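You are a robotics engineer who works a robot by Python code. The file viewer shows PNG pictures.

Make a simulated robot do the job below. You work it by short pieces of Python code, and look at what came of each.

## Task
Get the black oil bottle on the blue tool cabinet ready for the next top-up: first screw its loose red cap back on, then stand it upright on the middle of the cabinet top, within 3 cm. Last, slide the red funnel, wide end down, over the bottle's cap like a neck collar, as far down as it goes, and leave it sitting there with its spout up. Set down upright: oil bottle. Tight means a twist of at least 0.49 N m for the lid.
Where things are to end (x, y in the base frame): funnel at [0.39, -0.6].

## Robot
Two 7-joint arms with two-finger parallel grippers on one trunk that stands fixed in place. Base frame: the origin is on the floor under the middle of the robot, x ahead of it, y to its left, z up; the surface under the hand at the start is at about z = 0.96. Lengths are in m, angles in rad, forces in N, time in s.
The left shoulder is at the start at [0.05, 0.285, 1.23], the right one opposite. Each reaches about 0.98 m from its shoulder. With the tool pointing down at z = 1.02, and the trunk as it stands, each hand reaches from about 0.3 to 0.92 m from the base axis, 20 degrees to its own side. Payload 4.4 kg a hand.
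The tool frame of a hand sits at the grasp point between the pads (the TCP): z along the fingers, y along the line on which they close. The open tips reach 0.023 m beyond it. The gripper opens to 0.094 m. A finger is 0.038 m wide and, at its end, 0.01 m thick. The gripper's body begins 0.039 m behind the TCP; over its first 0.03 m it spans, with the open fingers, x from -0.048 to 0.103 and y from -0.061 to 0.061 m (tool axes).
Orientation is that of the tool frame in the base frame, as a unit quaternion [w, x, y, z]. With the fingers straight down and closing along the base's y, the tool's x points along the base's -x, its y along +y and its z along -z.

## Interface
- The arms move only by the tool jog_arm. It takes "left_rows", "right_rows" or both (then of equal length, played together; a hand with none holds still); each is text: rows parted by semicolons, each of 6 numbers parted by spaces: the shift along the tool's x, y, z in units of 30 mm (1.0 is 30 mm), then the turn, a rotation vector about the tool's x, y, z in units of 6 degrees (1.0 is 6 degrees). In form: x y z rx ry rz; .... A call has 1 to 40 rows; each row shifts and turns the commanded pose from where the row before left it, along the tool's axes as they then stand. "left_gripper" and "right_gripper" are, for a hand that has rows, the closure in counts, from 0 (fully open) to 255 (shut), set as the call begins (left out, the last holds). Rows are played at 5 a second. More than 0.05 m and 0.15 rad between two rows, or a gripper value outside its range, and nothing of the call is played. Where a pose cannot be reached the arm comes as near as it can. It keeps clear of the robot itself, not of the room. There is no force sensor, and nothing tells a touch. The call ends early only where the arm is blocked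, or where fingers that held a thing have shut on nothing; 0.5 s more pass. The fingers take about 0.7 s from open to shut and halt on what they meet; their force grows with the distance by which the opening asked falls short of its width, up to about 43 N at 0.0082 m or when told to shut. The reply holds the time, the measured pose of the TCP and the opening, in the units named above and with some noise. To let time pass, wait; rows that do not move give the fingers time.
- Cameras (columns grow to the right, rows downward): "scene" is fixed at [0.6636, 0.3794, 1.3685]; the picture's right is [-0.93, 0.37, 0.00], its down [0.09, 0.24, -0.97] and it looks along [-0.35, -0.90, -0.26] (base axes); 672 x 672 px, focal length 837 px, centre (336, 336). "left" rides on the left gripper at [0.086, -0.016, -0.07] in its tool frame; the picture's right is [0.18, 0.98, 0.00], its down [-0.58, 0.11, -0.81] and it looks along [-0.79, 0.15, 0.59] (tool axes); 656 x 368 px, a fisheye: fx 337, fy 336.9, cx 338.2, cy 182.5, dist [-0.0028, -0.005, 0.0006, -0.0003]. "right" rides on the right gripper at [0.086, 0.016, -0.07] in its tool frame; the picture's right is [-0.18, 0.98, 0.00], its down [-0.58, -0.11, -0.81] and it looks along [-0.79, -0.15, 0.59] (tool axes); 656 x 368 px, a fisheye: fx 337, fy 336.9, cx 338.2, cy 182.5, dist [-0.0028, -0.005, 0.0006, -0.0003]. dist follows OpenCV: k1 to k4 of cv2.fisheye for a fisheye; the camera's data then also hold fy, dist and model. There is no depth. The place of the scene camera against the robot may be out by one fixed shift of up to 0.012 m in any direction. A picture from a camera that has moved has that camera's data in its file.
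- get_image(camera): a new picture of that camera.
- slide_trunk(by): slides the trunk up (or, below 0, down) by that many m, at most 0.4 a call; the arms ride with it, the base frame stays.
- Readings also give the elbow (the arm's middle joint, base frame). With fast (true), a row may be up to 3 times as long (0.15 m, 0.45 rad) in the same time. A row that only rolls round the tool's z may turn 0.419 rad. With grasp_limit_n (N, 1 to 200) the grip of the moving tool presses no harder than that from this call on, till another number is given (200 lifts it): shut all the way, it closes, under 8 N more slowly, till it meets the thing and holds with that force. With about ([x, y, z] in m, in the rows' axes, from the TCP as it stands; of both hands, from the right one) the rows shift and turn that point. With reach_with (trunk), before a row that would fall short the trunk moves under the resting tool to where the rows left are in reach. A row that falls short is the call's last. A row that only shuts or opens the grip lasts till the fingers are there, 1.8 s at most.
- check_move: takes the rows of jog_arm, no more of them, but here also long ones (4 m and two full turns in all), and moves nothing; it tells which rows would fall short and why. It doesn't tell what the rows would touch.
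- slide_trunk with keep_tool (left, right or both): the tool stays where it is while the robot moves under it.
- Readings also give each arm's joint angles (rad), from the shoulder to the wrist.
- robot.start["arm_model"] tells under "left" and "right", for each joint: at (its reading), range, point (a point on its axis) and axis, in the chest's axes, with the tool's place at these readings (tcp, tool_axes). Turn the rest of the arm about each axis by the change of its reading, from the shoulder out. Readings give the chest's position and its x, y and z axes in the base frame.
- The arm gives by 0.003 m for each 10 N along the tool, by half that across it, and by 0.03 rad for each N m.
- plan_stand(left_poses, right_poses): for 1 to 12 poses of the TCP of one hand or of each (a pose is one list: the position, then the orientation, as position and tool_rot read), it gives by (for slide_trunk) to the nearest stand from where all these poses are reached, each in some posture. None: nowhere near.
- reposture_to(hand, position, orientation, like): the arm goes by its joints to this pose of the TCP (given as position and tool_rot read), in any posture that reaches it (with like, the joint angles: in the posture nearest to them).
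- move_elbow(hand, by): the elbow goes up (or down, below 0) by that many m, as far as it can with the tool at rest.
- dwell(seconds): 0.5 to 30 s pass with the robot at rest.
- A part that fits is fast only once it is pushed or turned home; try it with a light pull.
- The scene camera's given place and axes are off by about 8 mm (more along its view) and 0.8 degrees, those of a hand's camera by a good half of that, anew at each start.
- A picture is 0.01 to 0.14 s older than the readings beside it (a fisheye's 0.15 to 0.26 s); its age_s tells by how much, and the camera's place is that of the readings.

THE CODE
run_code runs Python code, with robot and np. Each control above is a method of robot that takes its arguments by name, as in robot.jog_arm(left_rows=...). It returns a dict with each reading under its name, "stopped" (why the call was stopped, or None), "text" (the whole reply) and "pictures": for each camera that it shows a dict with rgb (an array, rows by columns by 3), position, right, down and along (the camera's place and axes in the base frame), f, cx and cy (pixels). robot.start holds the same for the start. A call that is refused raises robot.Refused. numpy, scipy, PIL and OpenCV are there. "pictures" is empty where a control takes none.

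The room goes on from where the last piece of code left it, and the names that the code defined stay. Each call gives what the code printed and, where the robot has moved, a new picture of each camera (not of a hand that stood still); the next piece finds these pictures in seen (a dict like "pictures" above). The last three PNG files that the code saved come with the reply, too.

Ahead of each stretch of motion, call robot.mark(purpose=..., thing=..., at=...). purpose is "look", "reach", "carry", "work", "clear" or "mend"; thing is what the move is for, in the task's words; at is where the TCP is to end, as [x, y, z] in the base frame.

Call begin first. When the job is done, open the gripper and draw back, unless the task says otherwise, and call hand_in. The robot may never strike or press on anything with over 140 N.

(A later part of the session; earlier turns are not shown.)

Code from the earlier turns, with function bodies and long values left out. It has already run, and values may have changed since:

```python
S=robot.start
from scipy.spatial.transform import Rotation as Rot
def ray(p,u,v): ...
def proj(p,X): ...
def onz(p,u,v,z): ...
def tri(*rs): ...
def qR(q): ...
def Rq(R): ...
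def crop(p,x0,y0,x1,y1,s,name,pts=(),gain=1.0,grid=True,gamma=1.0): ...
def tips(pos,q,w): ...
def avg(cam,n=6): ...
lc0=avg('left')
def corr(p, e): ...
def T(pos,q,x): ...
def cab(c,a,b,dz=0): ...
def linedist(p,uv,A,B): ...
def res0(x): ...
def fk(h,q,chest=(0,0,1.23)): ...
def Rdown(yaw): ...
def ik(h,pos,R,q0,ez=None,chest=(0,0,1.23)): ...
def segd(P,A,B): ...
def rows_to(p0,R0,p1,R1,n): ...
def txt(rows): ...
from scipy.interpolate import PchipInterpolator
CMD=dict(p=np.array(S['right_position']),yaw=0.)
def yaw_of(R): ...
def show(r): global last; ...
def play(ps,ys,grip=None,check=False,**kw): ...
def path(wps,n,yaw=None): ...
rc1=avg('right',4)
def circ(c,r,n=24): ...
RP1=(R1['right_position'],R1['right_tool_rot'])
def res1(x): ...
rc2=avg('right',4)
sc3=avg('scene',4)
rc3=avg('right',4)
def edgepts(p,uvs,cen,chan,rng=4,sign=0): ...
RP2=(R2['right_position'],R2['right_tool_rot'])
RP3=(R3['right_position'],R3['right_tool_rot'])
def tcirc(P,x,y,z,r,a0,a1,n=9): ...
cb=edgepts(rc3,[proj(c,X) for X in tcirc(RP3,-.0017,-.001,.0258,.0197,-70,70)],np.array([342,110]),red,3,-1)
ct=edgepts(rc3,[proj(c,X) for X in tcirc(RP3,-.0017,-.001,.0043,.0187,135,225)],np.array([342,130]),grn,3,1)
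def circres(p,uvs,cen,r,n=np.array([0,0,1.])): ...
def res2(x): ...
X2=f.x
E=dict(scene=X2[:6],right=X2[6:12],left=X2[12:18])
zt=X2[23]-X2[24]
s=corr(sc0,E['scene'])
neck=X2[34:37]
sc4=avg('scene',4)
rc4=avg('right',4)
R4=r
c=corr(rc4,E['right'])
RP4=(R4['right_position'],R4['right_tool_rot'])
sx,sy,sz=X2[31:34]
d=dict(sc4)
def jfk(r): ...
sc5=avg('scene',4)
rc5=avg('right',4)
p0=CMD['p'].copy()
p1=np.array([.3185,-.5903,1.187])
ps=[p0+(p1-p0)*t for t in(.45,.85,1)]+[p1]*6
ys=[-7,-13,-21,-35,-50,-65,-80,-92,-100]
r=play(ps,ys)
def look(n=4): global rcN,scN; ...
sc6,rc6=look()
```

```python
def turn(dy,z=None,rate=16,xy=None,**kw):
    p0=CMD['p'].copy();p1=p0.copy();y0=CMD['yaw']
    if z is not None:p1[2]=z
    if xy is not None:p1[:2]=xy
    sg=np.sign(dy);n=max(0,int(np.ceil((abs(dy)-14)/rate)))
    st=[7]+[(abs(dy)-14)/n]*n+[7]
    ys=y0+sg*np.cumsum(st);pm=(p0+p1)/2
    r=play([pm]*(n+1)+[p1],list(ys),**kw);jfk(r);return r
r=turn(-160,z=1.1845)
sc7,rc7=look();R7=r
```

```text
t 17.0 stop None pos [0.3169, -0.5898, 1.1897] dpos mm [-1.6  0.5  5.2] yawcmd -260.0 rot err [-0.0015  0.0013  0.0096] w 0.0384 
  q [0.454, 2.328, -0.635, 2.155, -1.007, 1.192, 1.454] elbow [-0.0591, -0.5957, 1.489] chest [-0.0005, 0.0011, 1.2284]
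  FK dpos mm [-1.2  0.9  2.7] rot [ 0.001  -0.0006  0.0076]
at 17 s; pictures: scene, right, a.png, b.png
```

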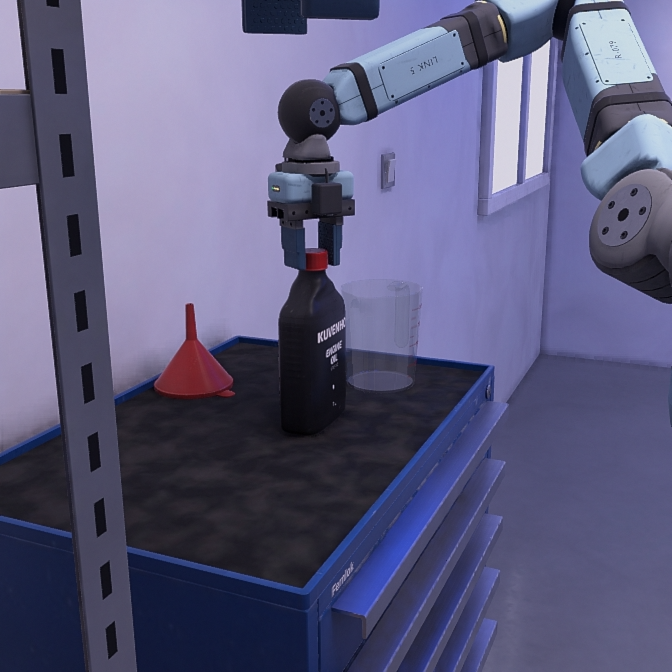

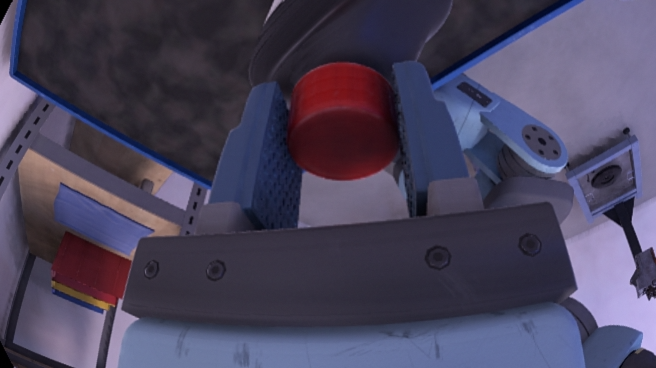

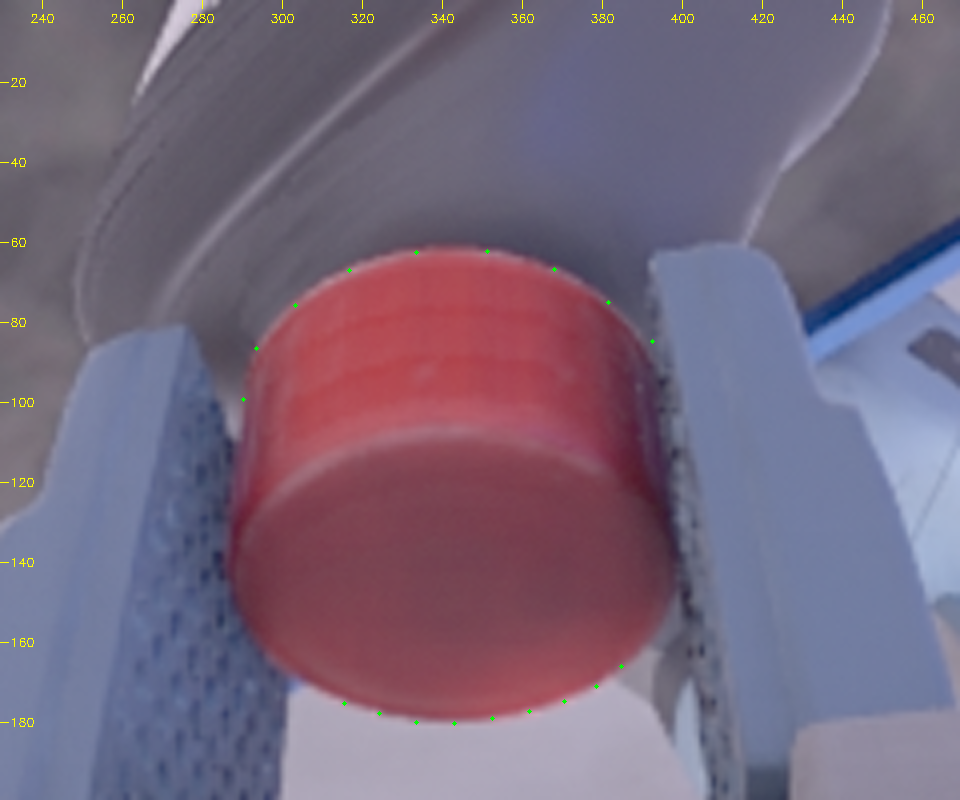

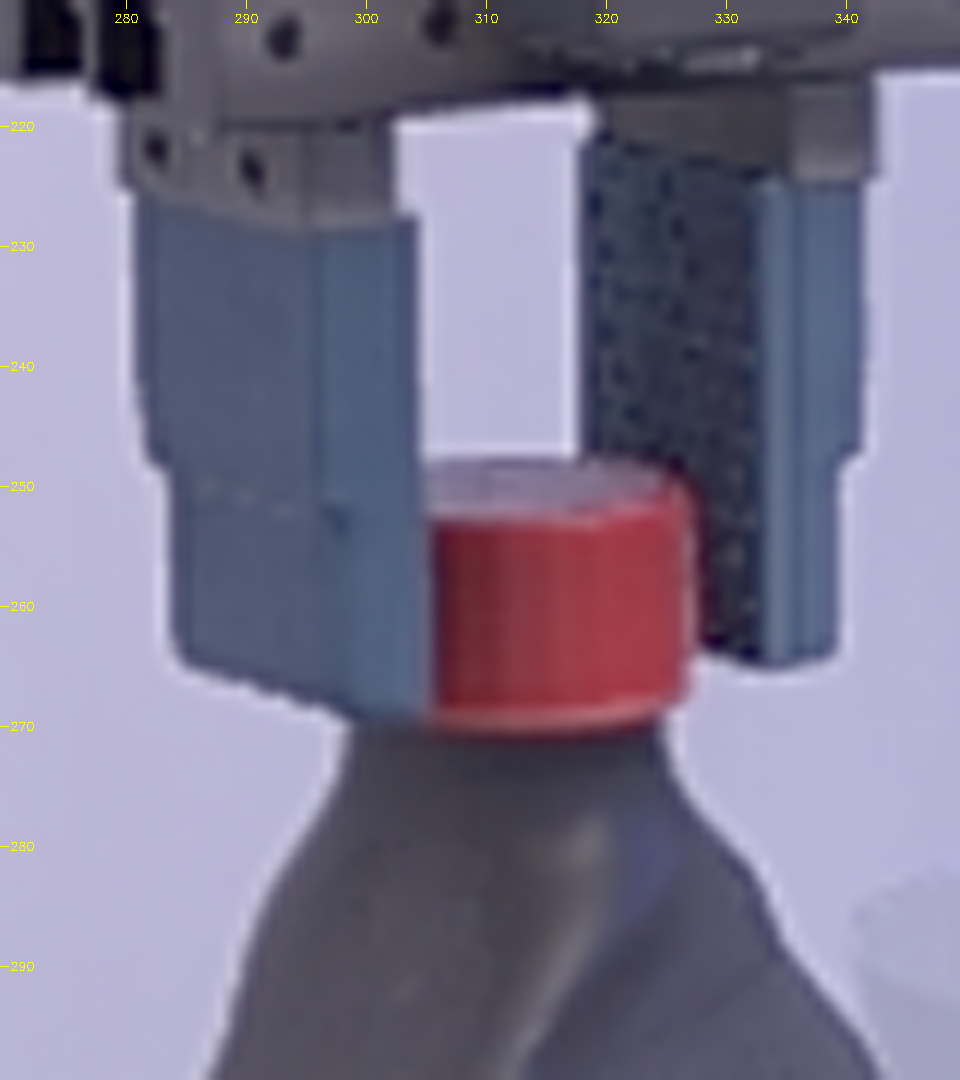

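```python
robot.mark(purpose='work',thing='red cap',at=[.319,-.590,1.189])
p0=CMD['p'].copy();p1=np.array([.3195,-.5925,1.174])
ps=[p0+(p1-p0)*t for t in(.3,.65,.9,1)]+[p1]*5
ys=[-260]*4+[-264,-270,-276,-282,-286]
r=play(ps,ys);jfk(r)
sc8,rc8=look();R8=r
d=dict(sc8);d['rgb']=np.concatenate([p['rgb'][240:445,270:360] for p in(sc6,sc7,sc8)],1)
crop(d,0,0,270,205,5,'c.png',gamma=.55,grid=False)
```

```text
t 19.2 stop None pos [0.3178, -0.5893, 1.1904] dpos mm [-1.7  3.2 16.4] yawcmd -286 rot err [-0.0088 -0.0016  0.0083] w 0.0384 
  q [0.419, 2.347, -0.634, 2.15, -0.993, 1.161, 1.89] elbow [-0.0534, -0.5927, 1.4996] chest [-0.0024, 0.0035, 1.2321]
  FK dpos mm [-2.1  3.3 14. ] rot [-0.0033  0.0007  0.0087]
at 19 s; pictures: scene, right, a.png, b.png, c.png
```

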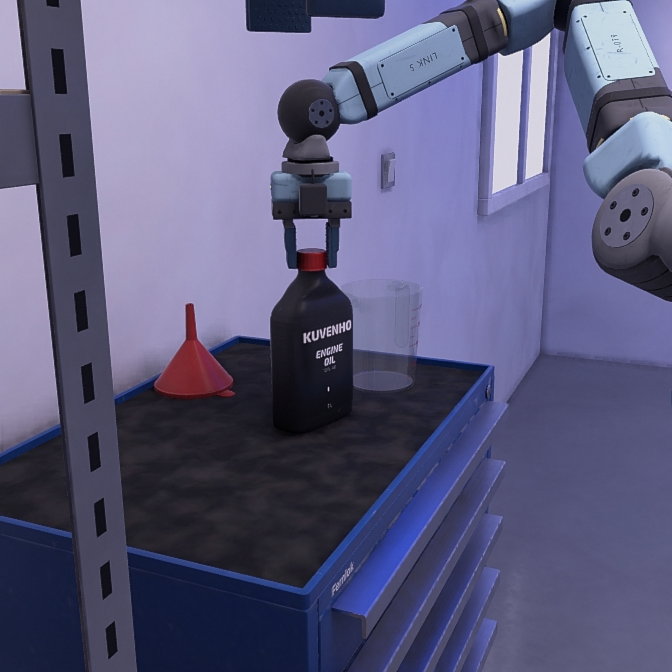

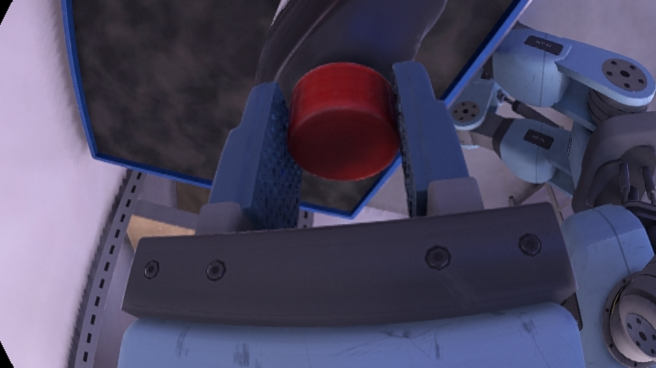

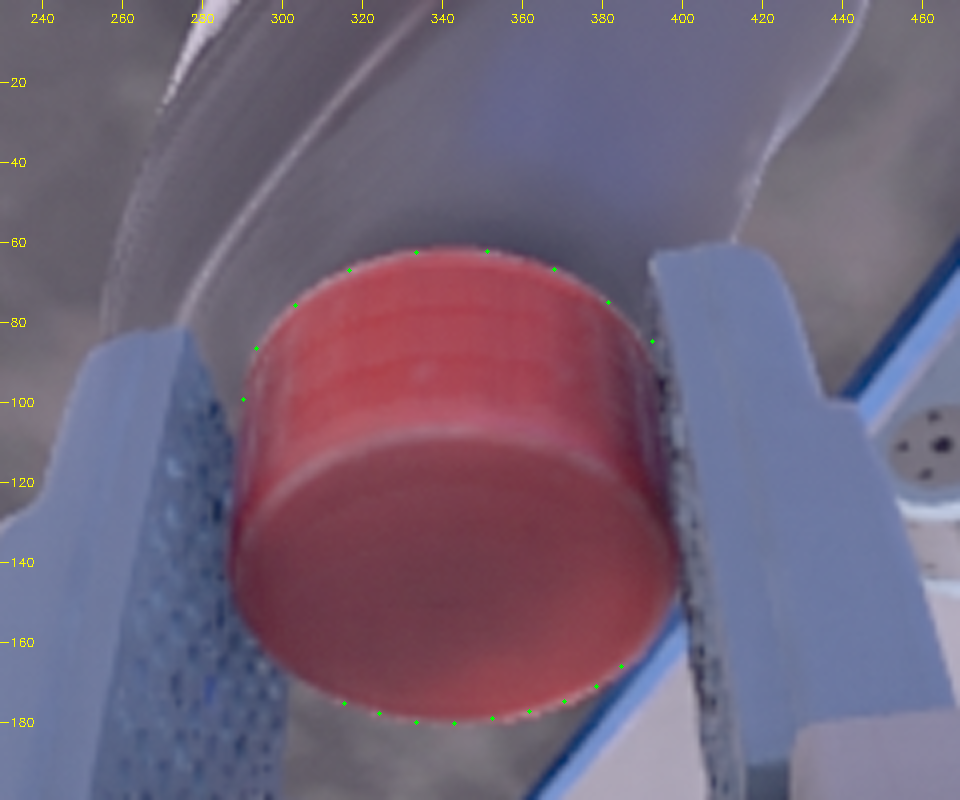

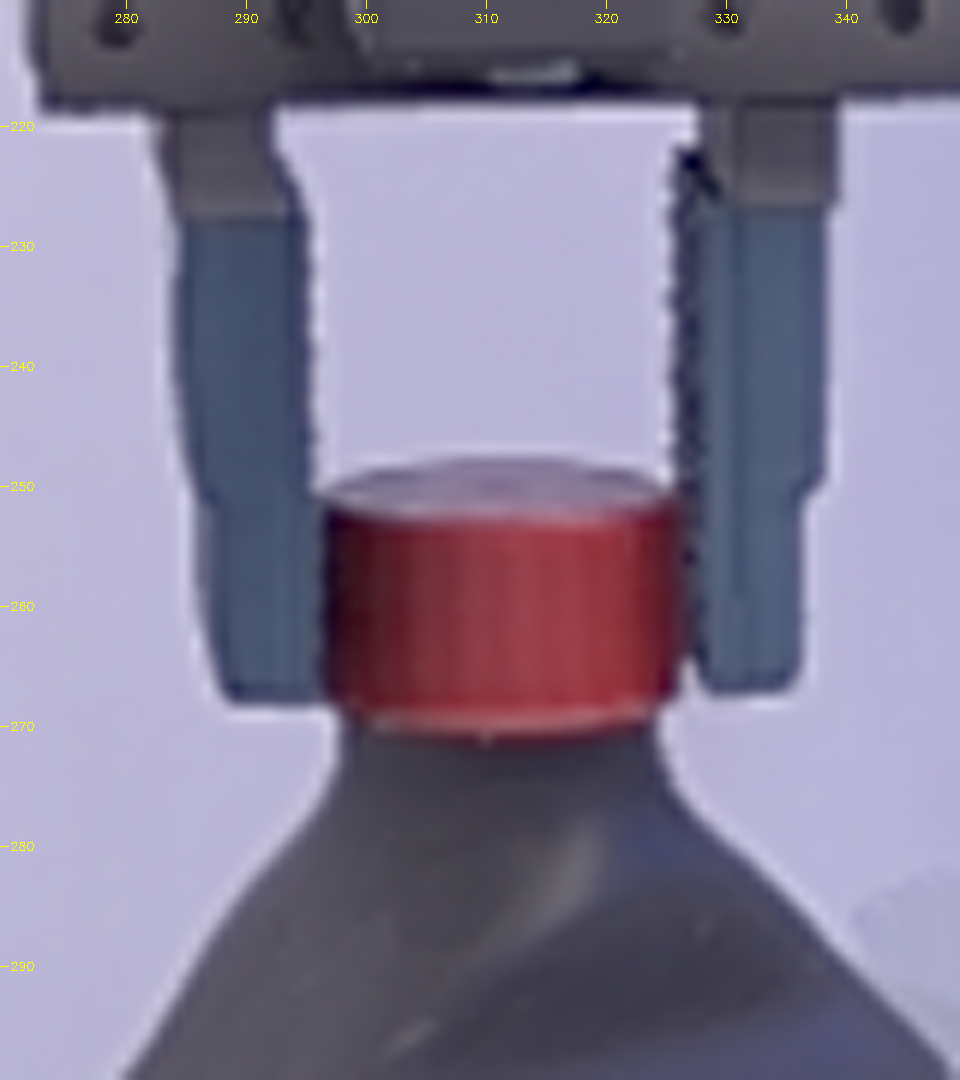

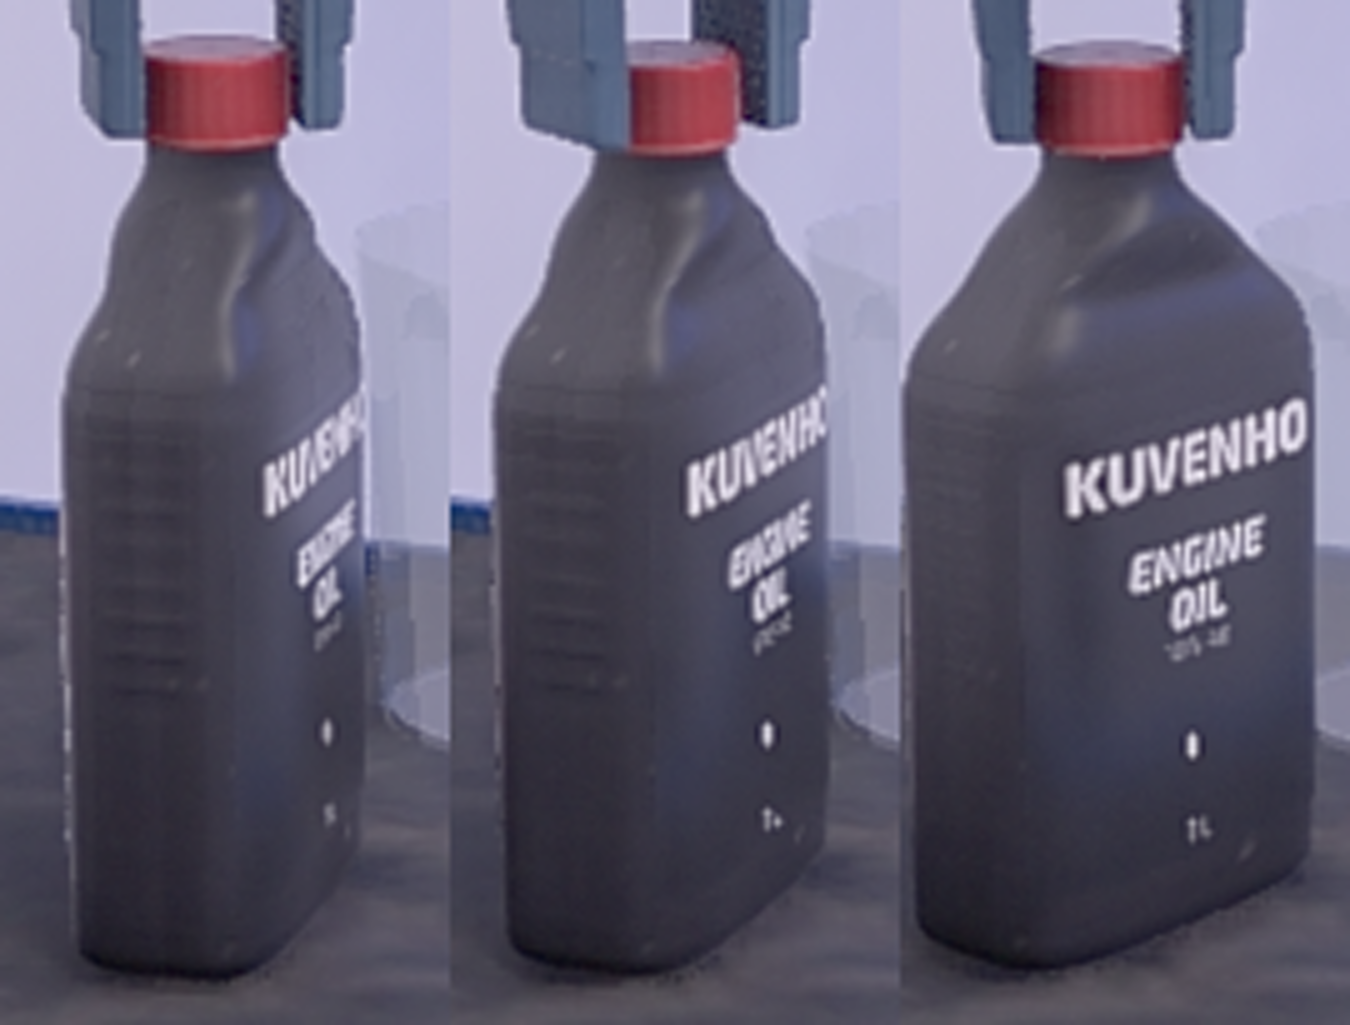

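```python
l0=corr(lc0,E['left'])
def h2(o,d): 
    d=d*[1,1,0];return o*[1,1,0],d/np.linalg.norm(d)
print('post',tri(h2(*ray(s,72,336)),h2(*ray(l0,330,200)))[0],tri(h2(*ray(s,99,336)),h2(*ray(l0,336,200)))[0])
for z in(1.09,1.1):
    a,b=onz(s,304,338.2,z),onz(s,348,324.7,z);print('text',a,b,np.degrees(np.arctan2(*(a-b)[1::-1])))
a,b=onz(s,305,431.3,zt),onz(s,345,418,zt);print('base',a,b,np.degrees(np.arctan2(*(a-b)[1::-1])))
def Rside(az,pitch):
    az,pitch=np.radians([az,pitch]);z=np.array([np.cos(az)*np.cos(pitch),np.sin(az)*np.cos(pitch),-np.sin(pitch)])
    x=np.array([0,0,1.])-z*z[2];x/=np.linalg.norm(x);return np.array([x,np.cross(z,x),z]).T
ql=np.array(S['left_joint angles'])
for B in[(.40,-.40),(.42,-.40),(.42,-.42),(.40,-.43),(.44,-.38)]:
  for az in(-90,-100):
    for pitch in(0,15):
        R=Rside(az,pitch);h=R[:,2]*[1,1,0];h/=np.linalg.norm(h)
        p=np.array([*B,1.08])-.028*h
        q,e=ik('left',p,R,ql);print(B,az,pitch,q.round(2),round(e,3),fk('left',q)[2][3].round(3))
print({k:last[k] for k in last if k.startswith('left')})
```

```text
post [ 0.6405 -0.0591  0.    ] [ 0.6272 -0.0568  0.    ]
text [ 0.3492 -0.534   1.09  ] [ 0.2768 -0.5713  1.09  ] 27.278360762084535
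text [ 0.3606 -0.5008  1.1   ] [ 0.2908 -0.5368  1.1   ] 27.278360762084496
base [ 0.3415 -0.5589  0.959 ] [ 0.277  -0.5823  0.959 ] 19.95058220304524
(0.4, -0.4) -90 0 [ 0.48 -0.4  -0.96  1.51  1.   -0.68  2.48] 0.0 [0.237 0.107 0.898]
(0.4, -0.4) -90 15 [ 0.62 -0.38 -1.01  1.53  0.81 -0.88  2.78] 0.0 [0.281 0.112 0.924]
(0.4, -0.4) -100 0 [ 1.12 -0.19 -1.5   1.43  2.21 -0.19  2.06] 0.0 [0.419 0.187 1.055]
(0.4, -0.4) -100 15 [ 0.84 -0.3  -1.13  1.45  1.22 -0.77  2.66] 0.0 [0.349 0.143 0.971]
(0.42, -0.4) -90 0 [ 0.55 -0.38 -0.96  1.47  1.07 -0.65  2.46] 0.0 [0.259 0.114 0.908]
(0.42, -0.4) -90 15 [ 0.67 -0.37 -1.    1.48  0.87 -0.86  2.76] 0.0 [0.297 0.116 0.934]
(0.42, -0.4) -100 0 [ 1.06 -0.2  -1.41  1.38  2.08 -0.28  2.1 ] 0.0 [0.407 0.182 1.033]
(0.42, -0.4) -100 15 [ 0.9  -0.28 -1.16  1.4   1.31 -0.73  2.62] 0.0 [0.367 0.15  0.989]
(0.42, -0.42) -90 0 [ 0.59 -0.4  -0.99  1.41  1.09 -0.6   2.47] 0.0 [0.271 0.105 0.92 ]
(0.42, -0.42) -90 15 [ 0.7  -0.4  -1.03  1.42  0.88 -0.81  2.77] 0.0 [0.303 0.105 0.947]
(0.42, -0.42) -100 0 [ 1.04 -0.25 -1.38  1.32  2.05 -0.31  2.1 ] 0.0 [0.398 0.161 1.029]
(0.42, -0.42) -100 15 [ 0.94 -0.32 -1.19  1.34  1.35 -0.69  2.61] 0.0 [0.371 0.135 1.003]
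(0.4, -0.43) -90 0 [ 0.6  -0.4  -1.05  1.42  1.05 -0.56  2.55] 0.0 [0.272 0.105 0.922]
(0.4, -0.43) -90 15 [ 0.72 -0.4  -1.09  1.43  0.85 -0.78  2.85] 0.0 [0.308 0.105 0.951]
(0.4, -0.43) -100 0 [ 1.09 -0.27 -1.46  1.33  2.14 -0.23  2.07] 0.0 [0.405 0.155 1.046]
(0.4, -0.43) -100 15 [ 0.88 -0.36 -1.17  1.35  1.25 -0.72  2.64] 0.0 [0.354 0.122 0.99 ]
(0.44, -0.38) -90 0 [ 0.59 -0.33 -0.95  1.48  1.14 -0.65  2.46] 0.0 [0.278 0.135 0.91 ]
(0.44, -0.38) -90 15 [ 0.7  -0.33 -0.99  1.5   0.93 -0.86  2.74] 0.0 [0.311 0.135 0.936]
(0.44, -0.38) -100 0 [ 1.02 -0.17 -1.34  1.39  2.02 -0.36  2.11] 0.0 [0.402 0.197 1.018]
(0.44, -0.38) -100 15 [ 0.94 -0.23 -1.17  1.41  1.4  -0.71  2.59] 0.0 [0.382 0.172 0.999]
{'left_position': [0.504, -0.0696, 1.4288], 'left_tool_rot': [0.001, 0.0, 1.0, -0.001], 'left_gripper_width': 0.0941, 'left_joint angles': [2.004, 0.026, -1.227, 1.279, 1.92, -2.009, 1.408], 'left_elbow': [0.4277, 0.2774, 1.4137]}
at 19 s; pictures: none, as the robot has not moved
```

```python
robot.mark(purpose='carry',thing='oil bottle',at=[.42,-.41,1.21])
ps=[(.319,-.5917,1.178),(.3184,-.5904,1.185),(.318,-.5893,1.192),(.318,-.589,1.199),(.318,-.589,1.205),(.318,-.589,1.209)]
r=play(ps,[CMD['yaw']]*len(ps));jfk(r)
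sc9,rc9=look();R9=r
d=dict(sc8);d['rgb']=np.concatenate([p['rgb'][220:445,260:370] for p in(sc8,sc9)],1)
crop(d,0,0,220,225,5,'b.png',gamma=.55,grid=False)
```

```text
t 20.9 stop None pos [0.3174, -0.5894, 1.2093] dpos mm [-0.6 -0.4  0.3] yawcmd -286 rot err [ 0.004  -0.002  -0.0001] w 0.0384 
  q [0.489, 2.328, -0.606, 2.143, -0.99, 1.251, 1.916] elbow [-0.0697, -0.5971, 1.4875] chest [0.0001, -0.0004, 1.2307]
  FK dpos mm [-0.7  0.1  0.7] rot [ 0.0009 -0.0035  0.0019]
at 21 s; pictures: scene, right, left, a.png, b.png
```

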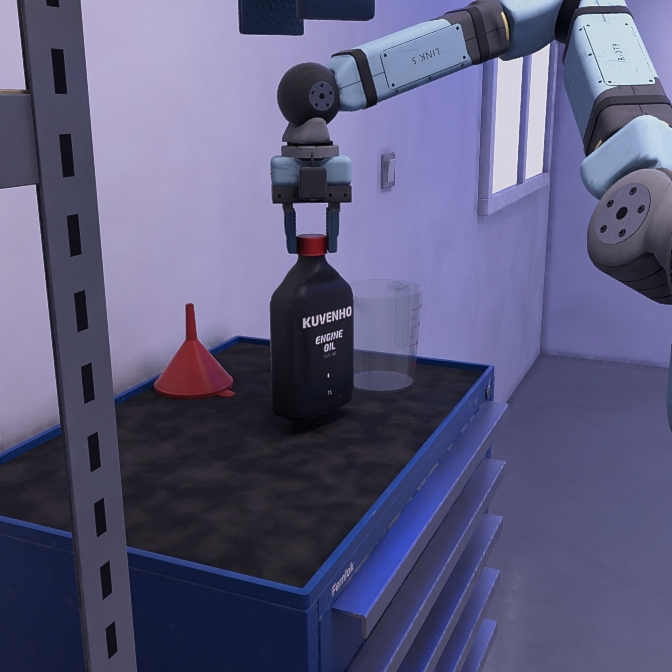

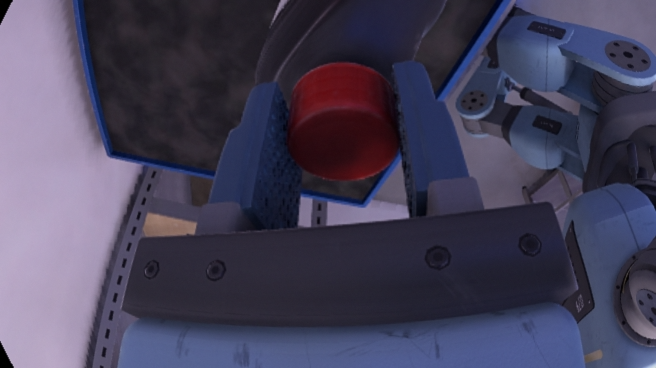

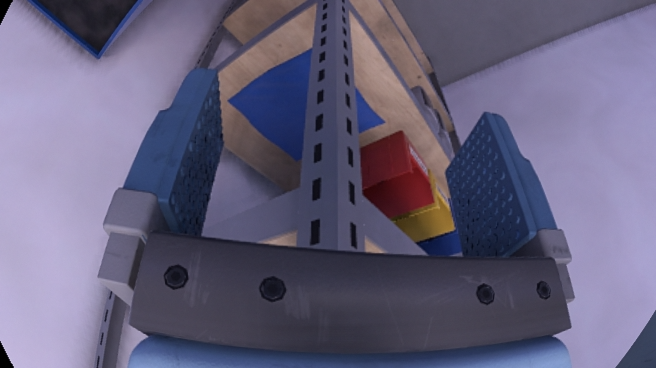

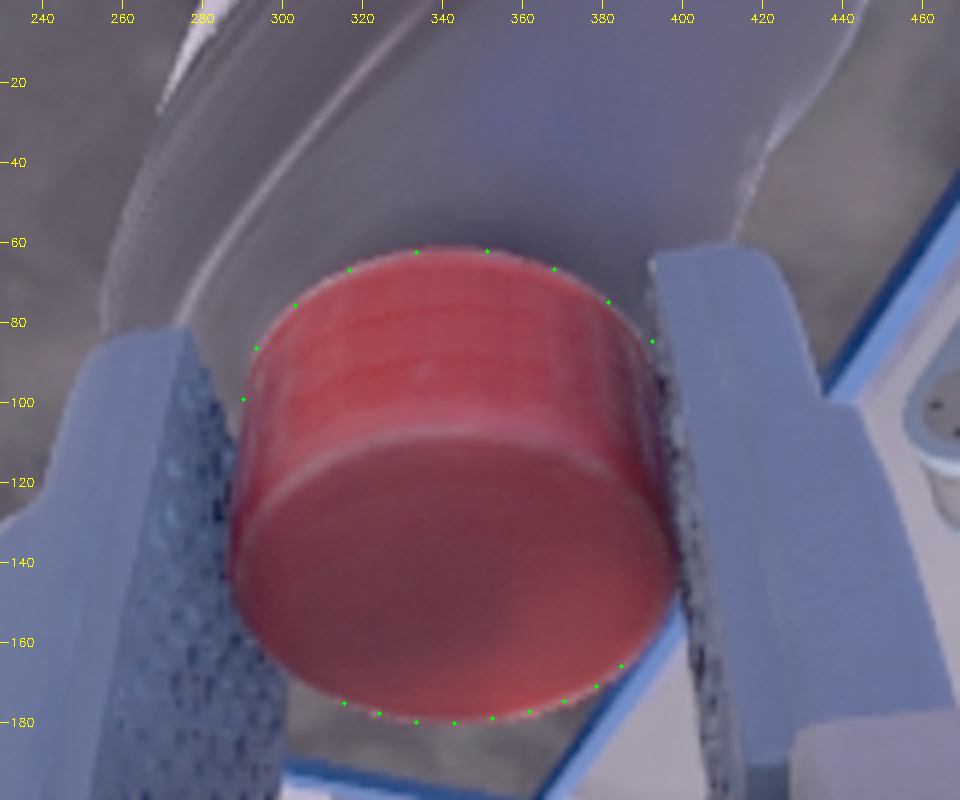

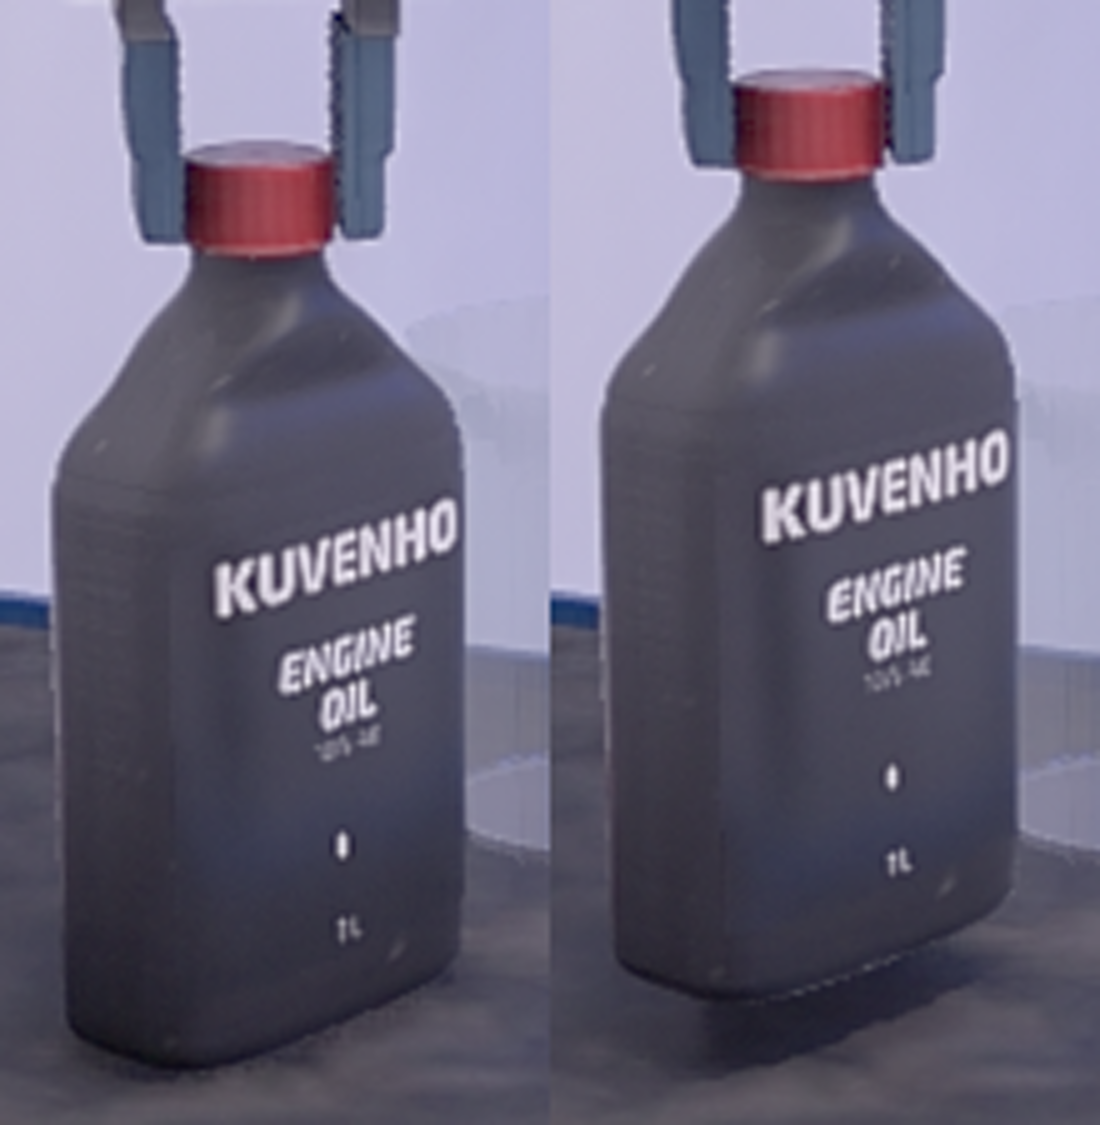

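```python
LC=dict(p=np.array(S['left_position']),R=Rdown(0))
def lrows(ps,Rs):
    p,R=LC['p'],LC['R'];rows=[]
    for p1,R1 in zip(ps,Rs):
        rows.append(np.r_[R.T@(p1-p)/.03,np.degrees(Rot.from_matrix(R.T@R1).as_rotvec())/6]);p,R=p1,R1
    return rows
def rrows(ps,ys):
    p,y=CMD['p'],CMD['yaw'];rows=[]
    for p1,y1 in zip(ps,ys):
        rows.append(np.r_[Rdown(y).T@(np.array(p1)-p)/.03,0,0,-(y1-y)/6]);p,y=np.array(p1,float),y1
    return rows
def lshow(r):
    p,R,_=fk('left',r['left_joint angles'],np.array(r['chest position']))
    print('  L pos',r['left_position'],'d mm',((np.array(r['left_position'])-LC['p'])*1000).round(1),'rot',Rot.from_matrix(qR(r['left_tool_rot'])@LC['R'].T).as_rotvec(),'FK',((p-LC['p'])*1000).round(1),Rot.from_matrix(R@LC['R'].T).as_rotvec(),'w',r['left_gripper_width'],r['left_joint angles'],r['left_elbow'])
B=np.array([.42,-.41]);RL=Rside(-100,10);hL=RL[:,2]*[1,1,0];hL/=np.linalg.norm(hL)
gL=np.array([*B,1.06])-.028*hL;preL=gL-.07*RL[:,2]
n=22;t=np.arange(1,n+1)/n;u=.75*(3*t**2-2*t**3)+.25*t
W=np.array([LC['p'],[.475,-.17,1.24],preL-.05*RL[:,2]+[0,0,.025],preL]);d=np.r_[0,np.cumsum(np.linalg.norm(np.diff(W,axis=0),axis=1))];d/=d[-1]
Lp=PchipInterpolator(d,W)(u);rv=Rot.from_matrix(LC['R'].T@RL).as_rotvec();LR=[LC['R']@Rot.from_rotvec(rv*a).as_matrix() for a in u]
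RPth=path([(*B,1.209)],n,yaw=-230)
q=ql.copy();qr=np.array(last['right_joint angles'])
for i in range(n):
    q,e=ik('left',Lp[i],LR[i],q);qr,er=ik('right',RPth[0][i],Rdown(RPth[1][i]),qr)
    box=np.array([Lp[i]+LR[i]@[x,y,z] for x in(-.05,.105) for y in(-.065,.065) for z in(-.11,-.039)])
    if i%2: print(Lp[i].round(3),q.round(2),round(e,3),fk('left',q)[2][[3,5]].round(2).tolist(),'maxx',box[:,0].max().round(3),qr.round(2))
rl=lrows(list(Lp)+[gL],LR+[RL])
print(np.abs(np.array(rl)).max(0),np.linalg.norm(np.array(rl)[:,3:],axis=1).max()*6)
print(robot.check_move(left_rows=txt(rl),right_rows=txt(rrows(*RPth)+[np.zeros(6)]))['text'])
```

```text
[ 0.503 -0.082  1.411] [ 1.97  0.03 -1.22  1.3   1.95 -1.97  1.48] 0.0 [[0.43, 0.28, 1.4], [0.51, -0.08, 1.57]] maxx 0.561 [ 0.47  2.32 -0.58  2.15 -0.99  1.26  1.9 ]
[ 0.499 -0.094  1.382] [ 1.91  0.03 -1.21  1.34  1.98 -1.89  1.6 ] 0.0 [[0.44, 0.28, 1.37], [0.52, -0.08, 1.54]] maxx 0.57 [ 0.46  2.3  -0.54  2.16 -1.    1.27  1.88]
[ 0.493 -0.112  1.345] [ 1.82  0.04 -1.21  1.39  2.01 -1.77  1.74] 0.0 [[0.46, 0.28, 1.34], [0.53, -0.08, 1.5]] maxx 0.58 [ 0.43  2.27 -0.47  2.17 -1.01  1.28  1.85]
[ 0.486 -0.134  1.302] [ 1.71  0.05 -1.21  1.45  2.01 -1.61  1.88] 0.0 [[0.47, 0.29, 1.3], [0.53, -0.08, 1.45]] maxx 0.587 [ 0.38  2.24 -0.39  2.18 -1.02  1.29  1.81]
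[ 0.478 -0.16   1.257] [ 1.6   0.06 -1.22  1.5   1.99 -1.42  2.02] 0.0 [[0.47, 0.29, 1.25], [0.53, -0.08, 1.39]] maxx 0.59 [ 0.32  2.21 -0.3   2.19 -1.02  1.3   1.77]
[ 0.469 -0.188  1.21 ] [ 1.47  0.06 -1.24  1.56  1.95 -1.22  2.14] 0.0 [[0.47, 0.29, 1.2], [0.53, -0.09, 1.32]] maxx 0.586 [ 0.24  2.18 -0.19  2.2  -1.03  1.3   1.72]
[ 0.459 -0.217  1.165] [ 1.35  0.05 -1.27  1.59  1.88 -1.01  2.25] 0.0 [[0.46, 0.29, 1.14], [0.52, -0.09, 1.25]] maxx 0.575 [ 0.14  2.18 -0.08  2.2  -1.02  1.3   1.66]
[ 0.45  -0.246  1.127] [ 1.24  0.03 -1.3   1.6   1.81 -0.81  2.35] 0.0 [[0.45, 0.28, 1.1], [0.5, -0.11, 1.19]] maxx 0.559 [ 0.05  2.18  0.02  2.19 -1.02  1.29  1.61]
[ 0.444 -0.274  1.099] [ 1.16 -0.01 -1.33  1.58  1.74 -0.64  2.43] 0.0 [[0.44, 0.26, 1.07], [0.49, -0.13, 1.15]] maxx 0.543 [-0.02  2.2   0.1   2.19 -1.01  1.28  1.55]
[ 0.439 -0.299  1.081] [ 1.1  -0.05 -1.35  1.55  1.68 -0.52  2.5 ] 0.0 [[0.42, 0.25, 1.04], [0.47, -0.14, 1.12]] maxx 0.53 [-0.07  2.21  0.16  2.18 -1.    1.26  1.51]
[ 0.437 -0.315  1.072] [ 1.07 -0.07 -1.36  1.53  1.65 -0.45  2.54] 0.0 [[0.42, 0.23, 1.03], [0.46, -0.16, 1.1]] maxx 0.521 [-0.1   2.22  0.19  2.18 -0.99  1.26  1.48]
[0.2995 0.2033 2.3333 0.5735 0.6835 0.6835] 6.7432719149675915
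every row is in reach
at 21 s; pictures: scene
```

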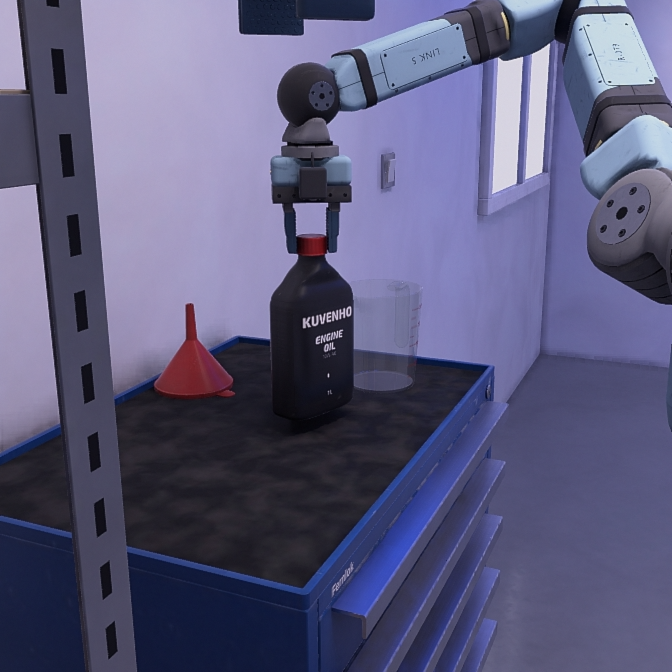

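```python
W=np.array([LC['p'],[.445,-.17,1.24],preL-.05*RL[:,2]+[-.003,0,.025],preL]);d=np.r_[0,np.cumsum(np.linalg.norm(np.diff(W,axis=0),axis=1))];d/=d[-1]
Lp=PchipInterpolator(d,W)(u)
def both(Lp,LR,Rp=None,Ry=None,**kw):
    if Rp is not None: kw['right_rows']=txt(rrows(Rp,Ry))
    r=robot.jog_arm(left_rows=txt(lrows(Lp,LR)),**kw)
    LC['p'],LC['R']=np.array(Lp[-1]),LR[-1]
    if Rp is not None: CMD['p'],CMD['yaw']=np.array(Rp[-1],float),Ry[-1]
    show(r);jfk(r);lshow(r);return r
robot.mark(purpose='carry',thing='oil bottle',at=[.42,-.41,1.209])
r=both(Lp,LR,*RPth,left_gripper=0)
sc10,rc10=look();R10=r;lc10=avg('left',4)
l=corr(lc10,E['left'])
def foot(c,az,z,a=.05,b=.03,n=40,e=4.):
    t=np.linspace(0,2*np.pi,n,endpoint=False);u=np.array([np.cos(np.radians(az)),np.sin(np.radians(az)),0]);v=np.array([-u[1],u[0],0])
    return [np.array([c[0],c[1],z])+a*np.sign(np.cos(k))*abs(np.cos(k))**(2/e)*u+b*np.sign(np.sin(k))*abs(np.sin(k))**(2/e)*v for k in t]
crop(lc10,170,0,520,260,4,'a.png',[proj(l,X) for z in(.98,1.03,1.08) for X in foot(B,80,z)],gamma=.45)
```

```text
t 26.6 stop None pos [0.4208, -0.4089, 1.208] dpos mm [ 0.8  1.1 -1. ] yawcmd -230.0 rot err [ 0.0027  0.001  -0.001 ] w 0.0384 
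  q [-0.11, 2.201, 0.202, 2.183, -1.007, 1.272, 1.503] elbow [0.0972, -0.6197, 1.4783] chest [0.0003, -0.0003, 1.2306]
  FK dpos mm [-0.4  0.6 -0.3] rot [ 0.0019 -0.0007 -0.0036]
  L pos [0.4384, -0.3146, 1.0715] d mm [ 1.6 -0.1 -0.7] rot [ 0.0031 -0.0025  0.0045] FK [-0.1  0.5  0.1] [ 0.0009 -0.0031  0.0025] w 0.0941 [1.255, -0.051, -1.559, 1.532, 1.957, -0.251, 2.423] [0.4492, 0.2432, 1.1022]
at 27 s; pictures: scene, right, left, b.png, a.png
```

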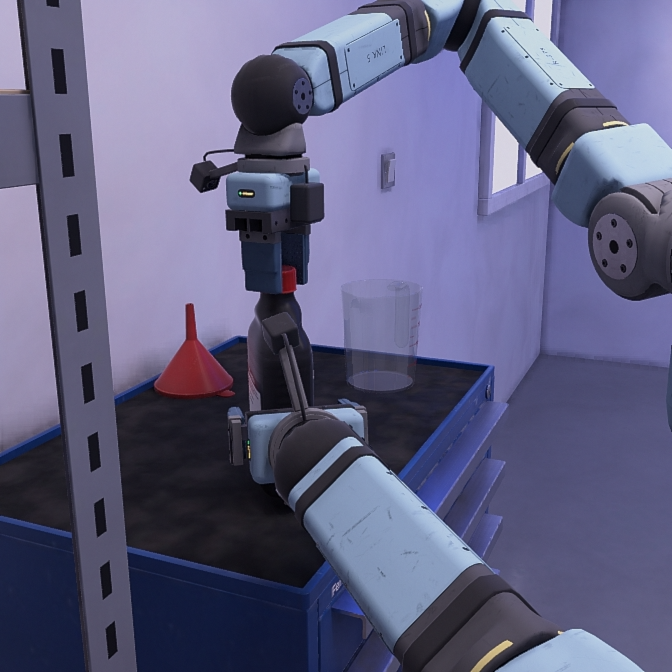

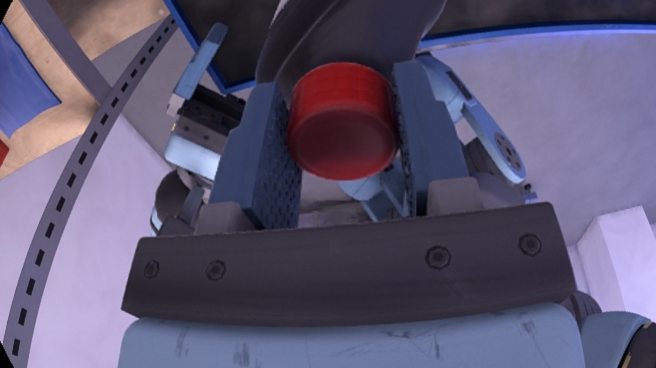

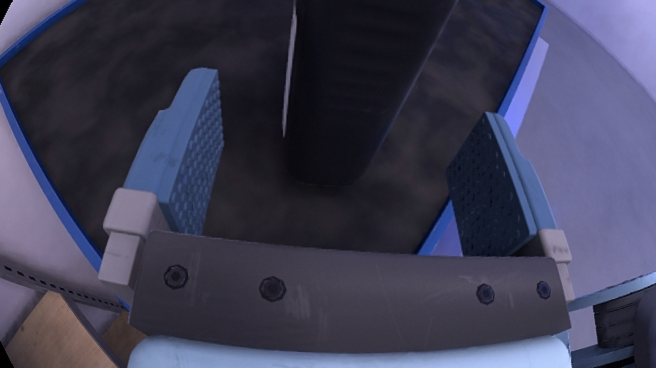

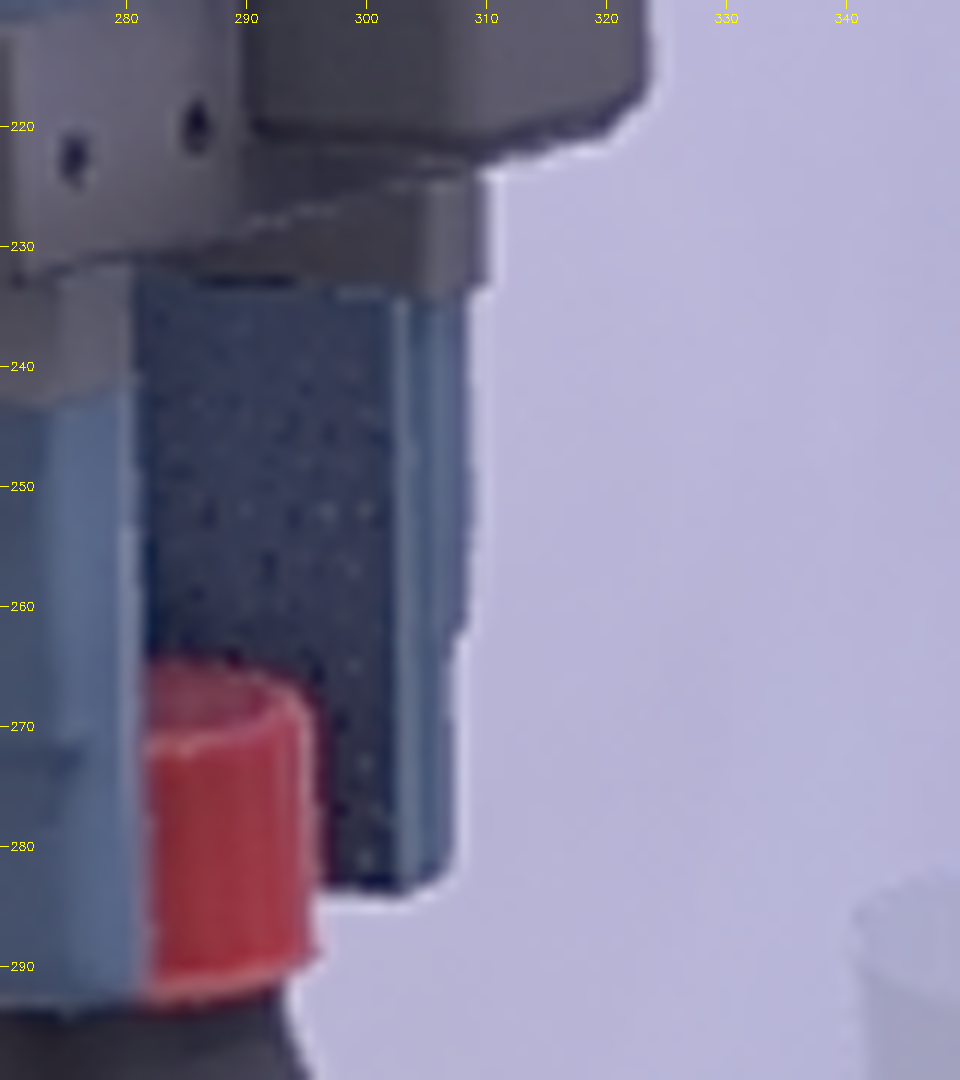

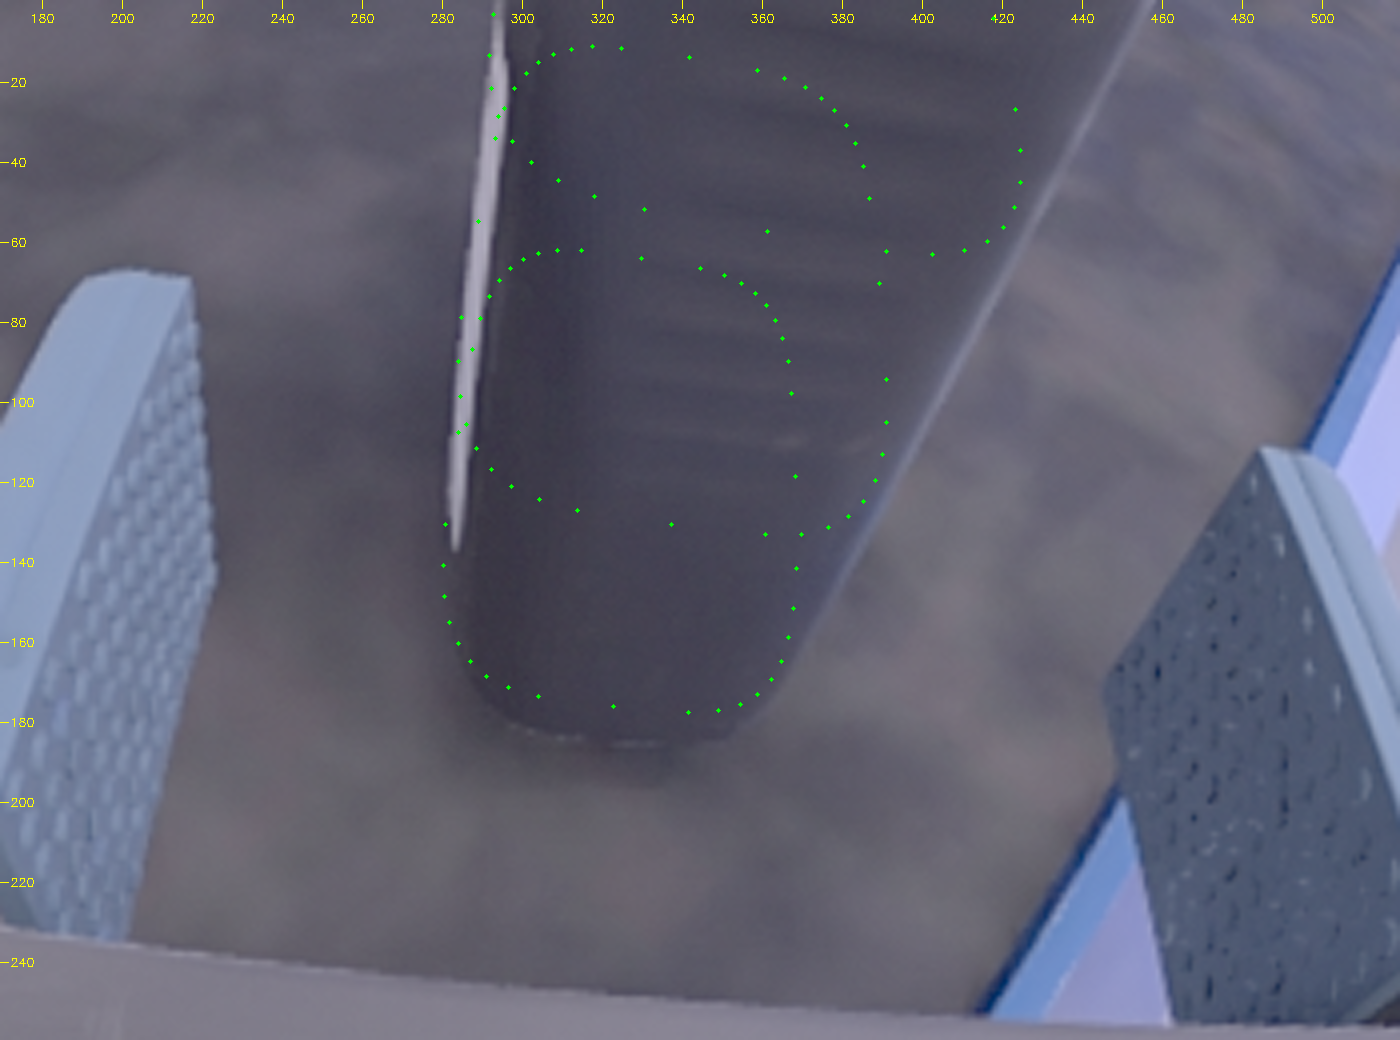

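```python
gL=np.array([*B,1.06])-.031*hL+.0008*RL[:,1]
robot.mark(purpose='reach',thing='oil bottle',at=[float(v) for v in gL])
def ease(n): t=np.arange(1,n+1)/n;return .75*(3*t**2-2*t**3)+.25*t
p0=LC['p'].copy()
r=both([p0+(gL-p0)*a for a in ease(6)],[RL]*6,left_gripper=25)
r=both([gL],[RL],left_gripper=255)
sc11,rc11=look();R11=r
crop(sc11,200,230,400,500,4,'b.png',gamma=.6)
```

```text
t 28.2 stop None pos [0.4207, -0.4092, 1.208] dpos mm [ 0.7  0.8 -1. ] yawcmd -230.0 rot err [ 0.0027  0.001  -0.001 ] w 0.0384 
  q [-0.11, 2.201, 0.202, 2.183, -1.007, 1.272, 1.503] elbow [0.0972, -0.6197, 1.4783] chest [0.0002, -0.0005, 1.2306]
  FK dpos mm [-0.5  0.4 -0.3] rot [ 0.0019 -0.0007 -0.0036]
  L pos [0.4259, -0.3782, 1.06] d mm [1.3 1.1 0. ] rot [ 0.0023 -0.0012  0.0015] FK [1.  0.5 1.3] [-0.0007 -0.0005  0.0015] w 0.085 [1.21, -0.208, -1.546, 1.363, 1.944, -0.267, 2.388] [0.43, 0.1774, 1.09]
t 29.4 stop None pos [0.421, -0.409, 1.208] dpos mm [ 1.  1. -1.] yawcmd -230.0 rot err [ 0.0036 -0.0017 -0.0028] w 0.0384 
  q [-0.11, 2.201, 0.202, 2.185, -1.009, 1.269, 1.504] elbow [0.0972, -0.6197, 1.4783] chest [0.0003, -0.0003, 1.2306]
  FK dpos mm [-0.5  1.1 -0.7] rot [ 0.0019 -0.0031 -0.0024]
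  L pos [0.4251, -0.3791, 1.0594] d mm [ 0.5  0.2 -0.6] rot [ 0.0031 -0.0021  0.0005] FK [0.7 0.7 0.2] [ 0.0013 -0.0009  0.001 ] w 0.0568 [1.21, -0.208, -1.548, 1.363, 1.943, -0.267, 2.389] [0.43, 0.1774, 1.09]
at 29 s; pictures: scene, left, a.png, b.png
```

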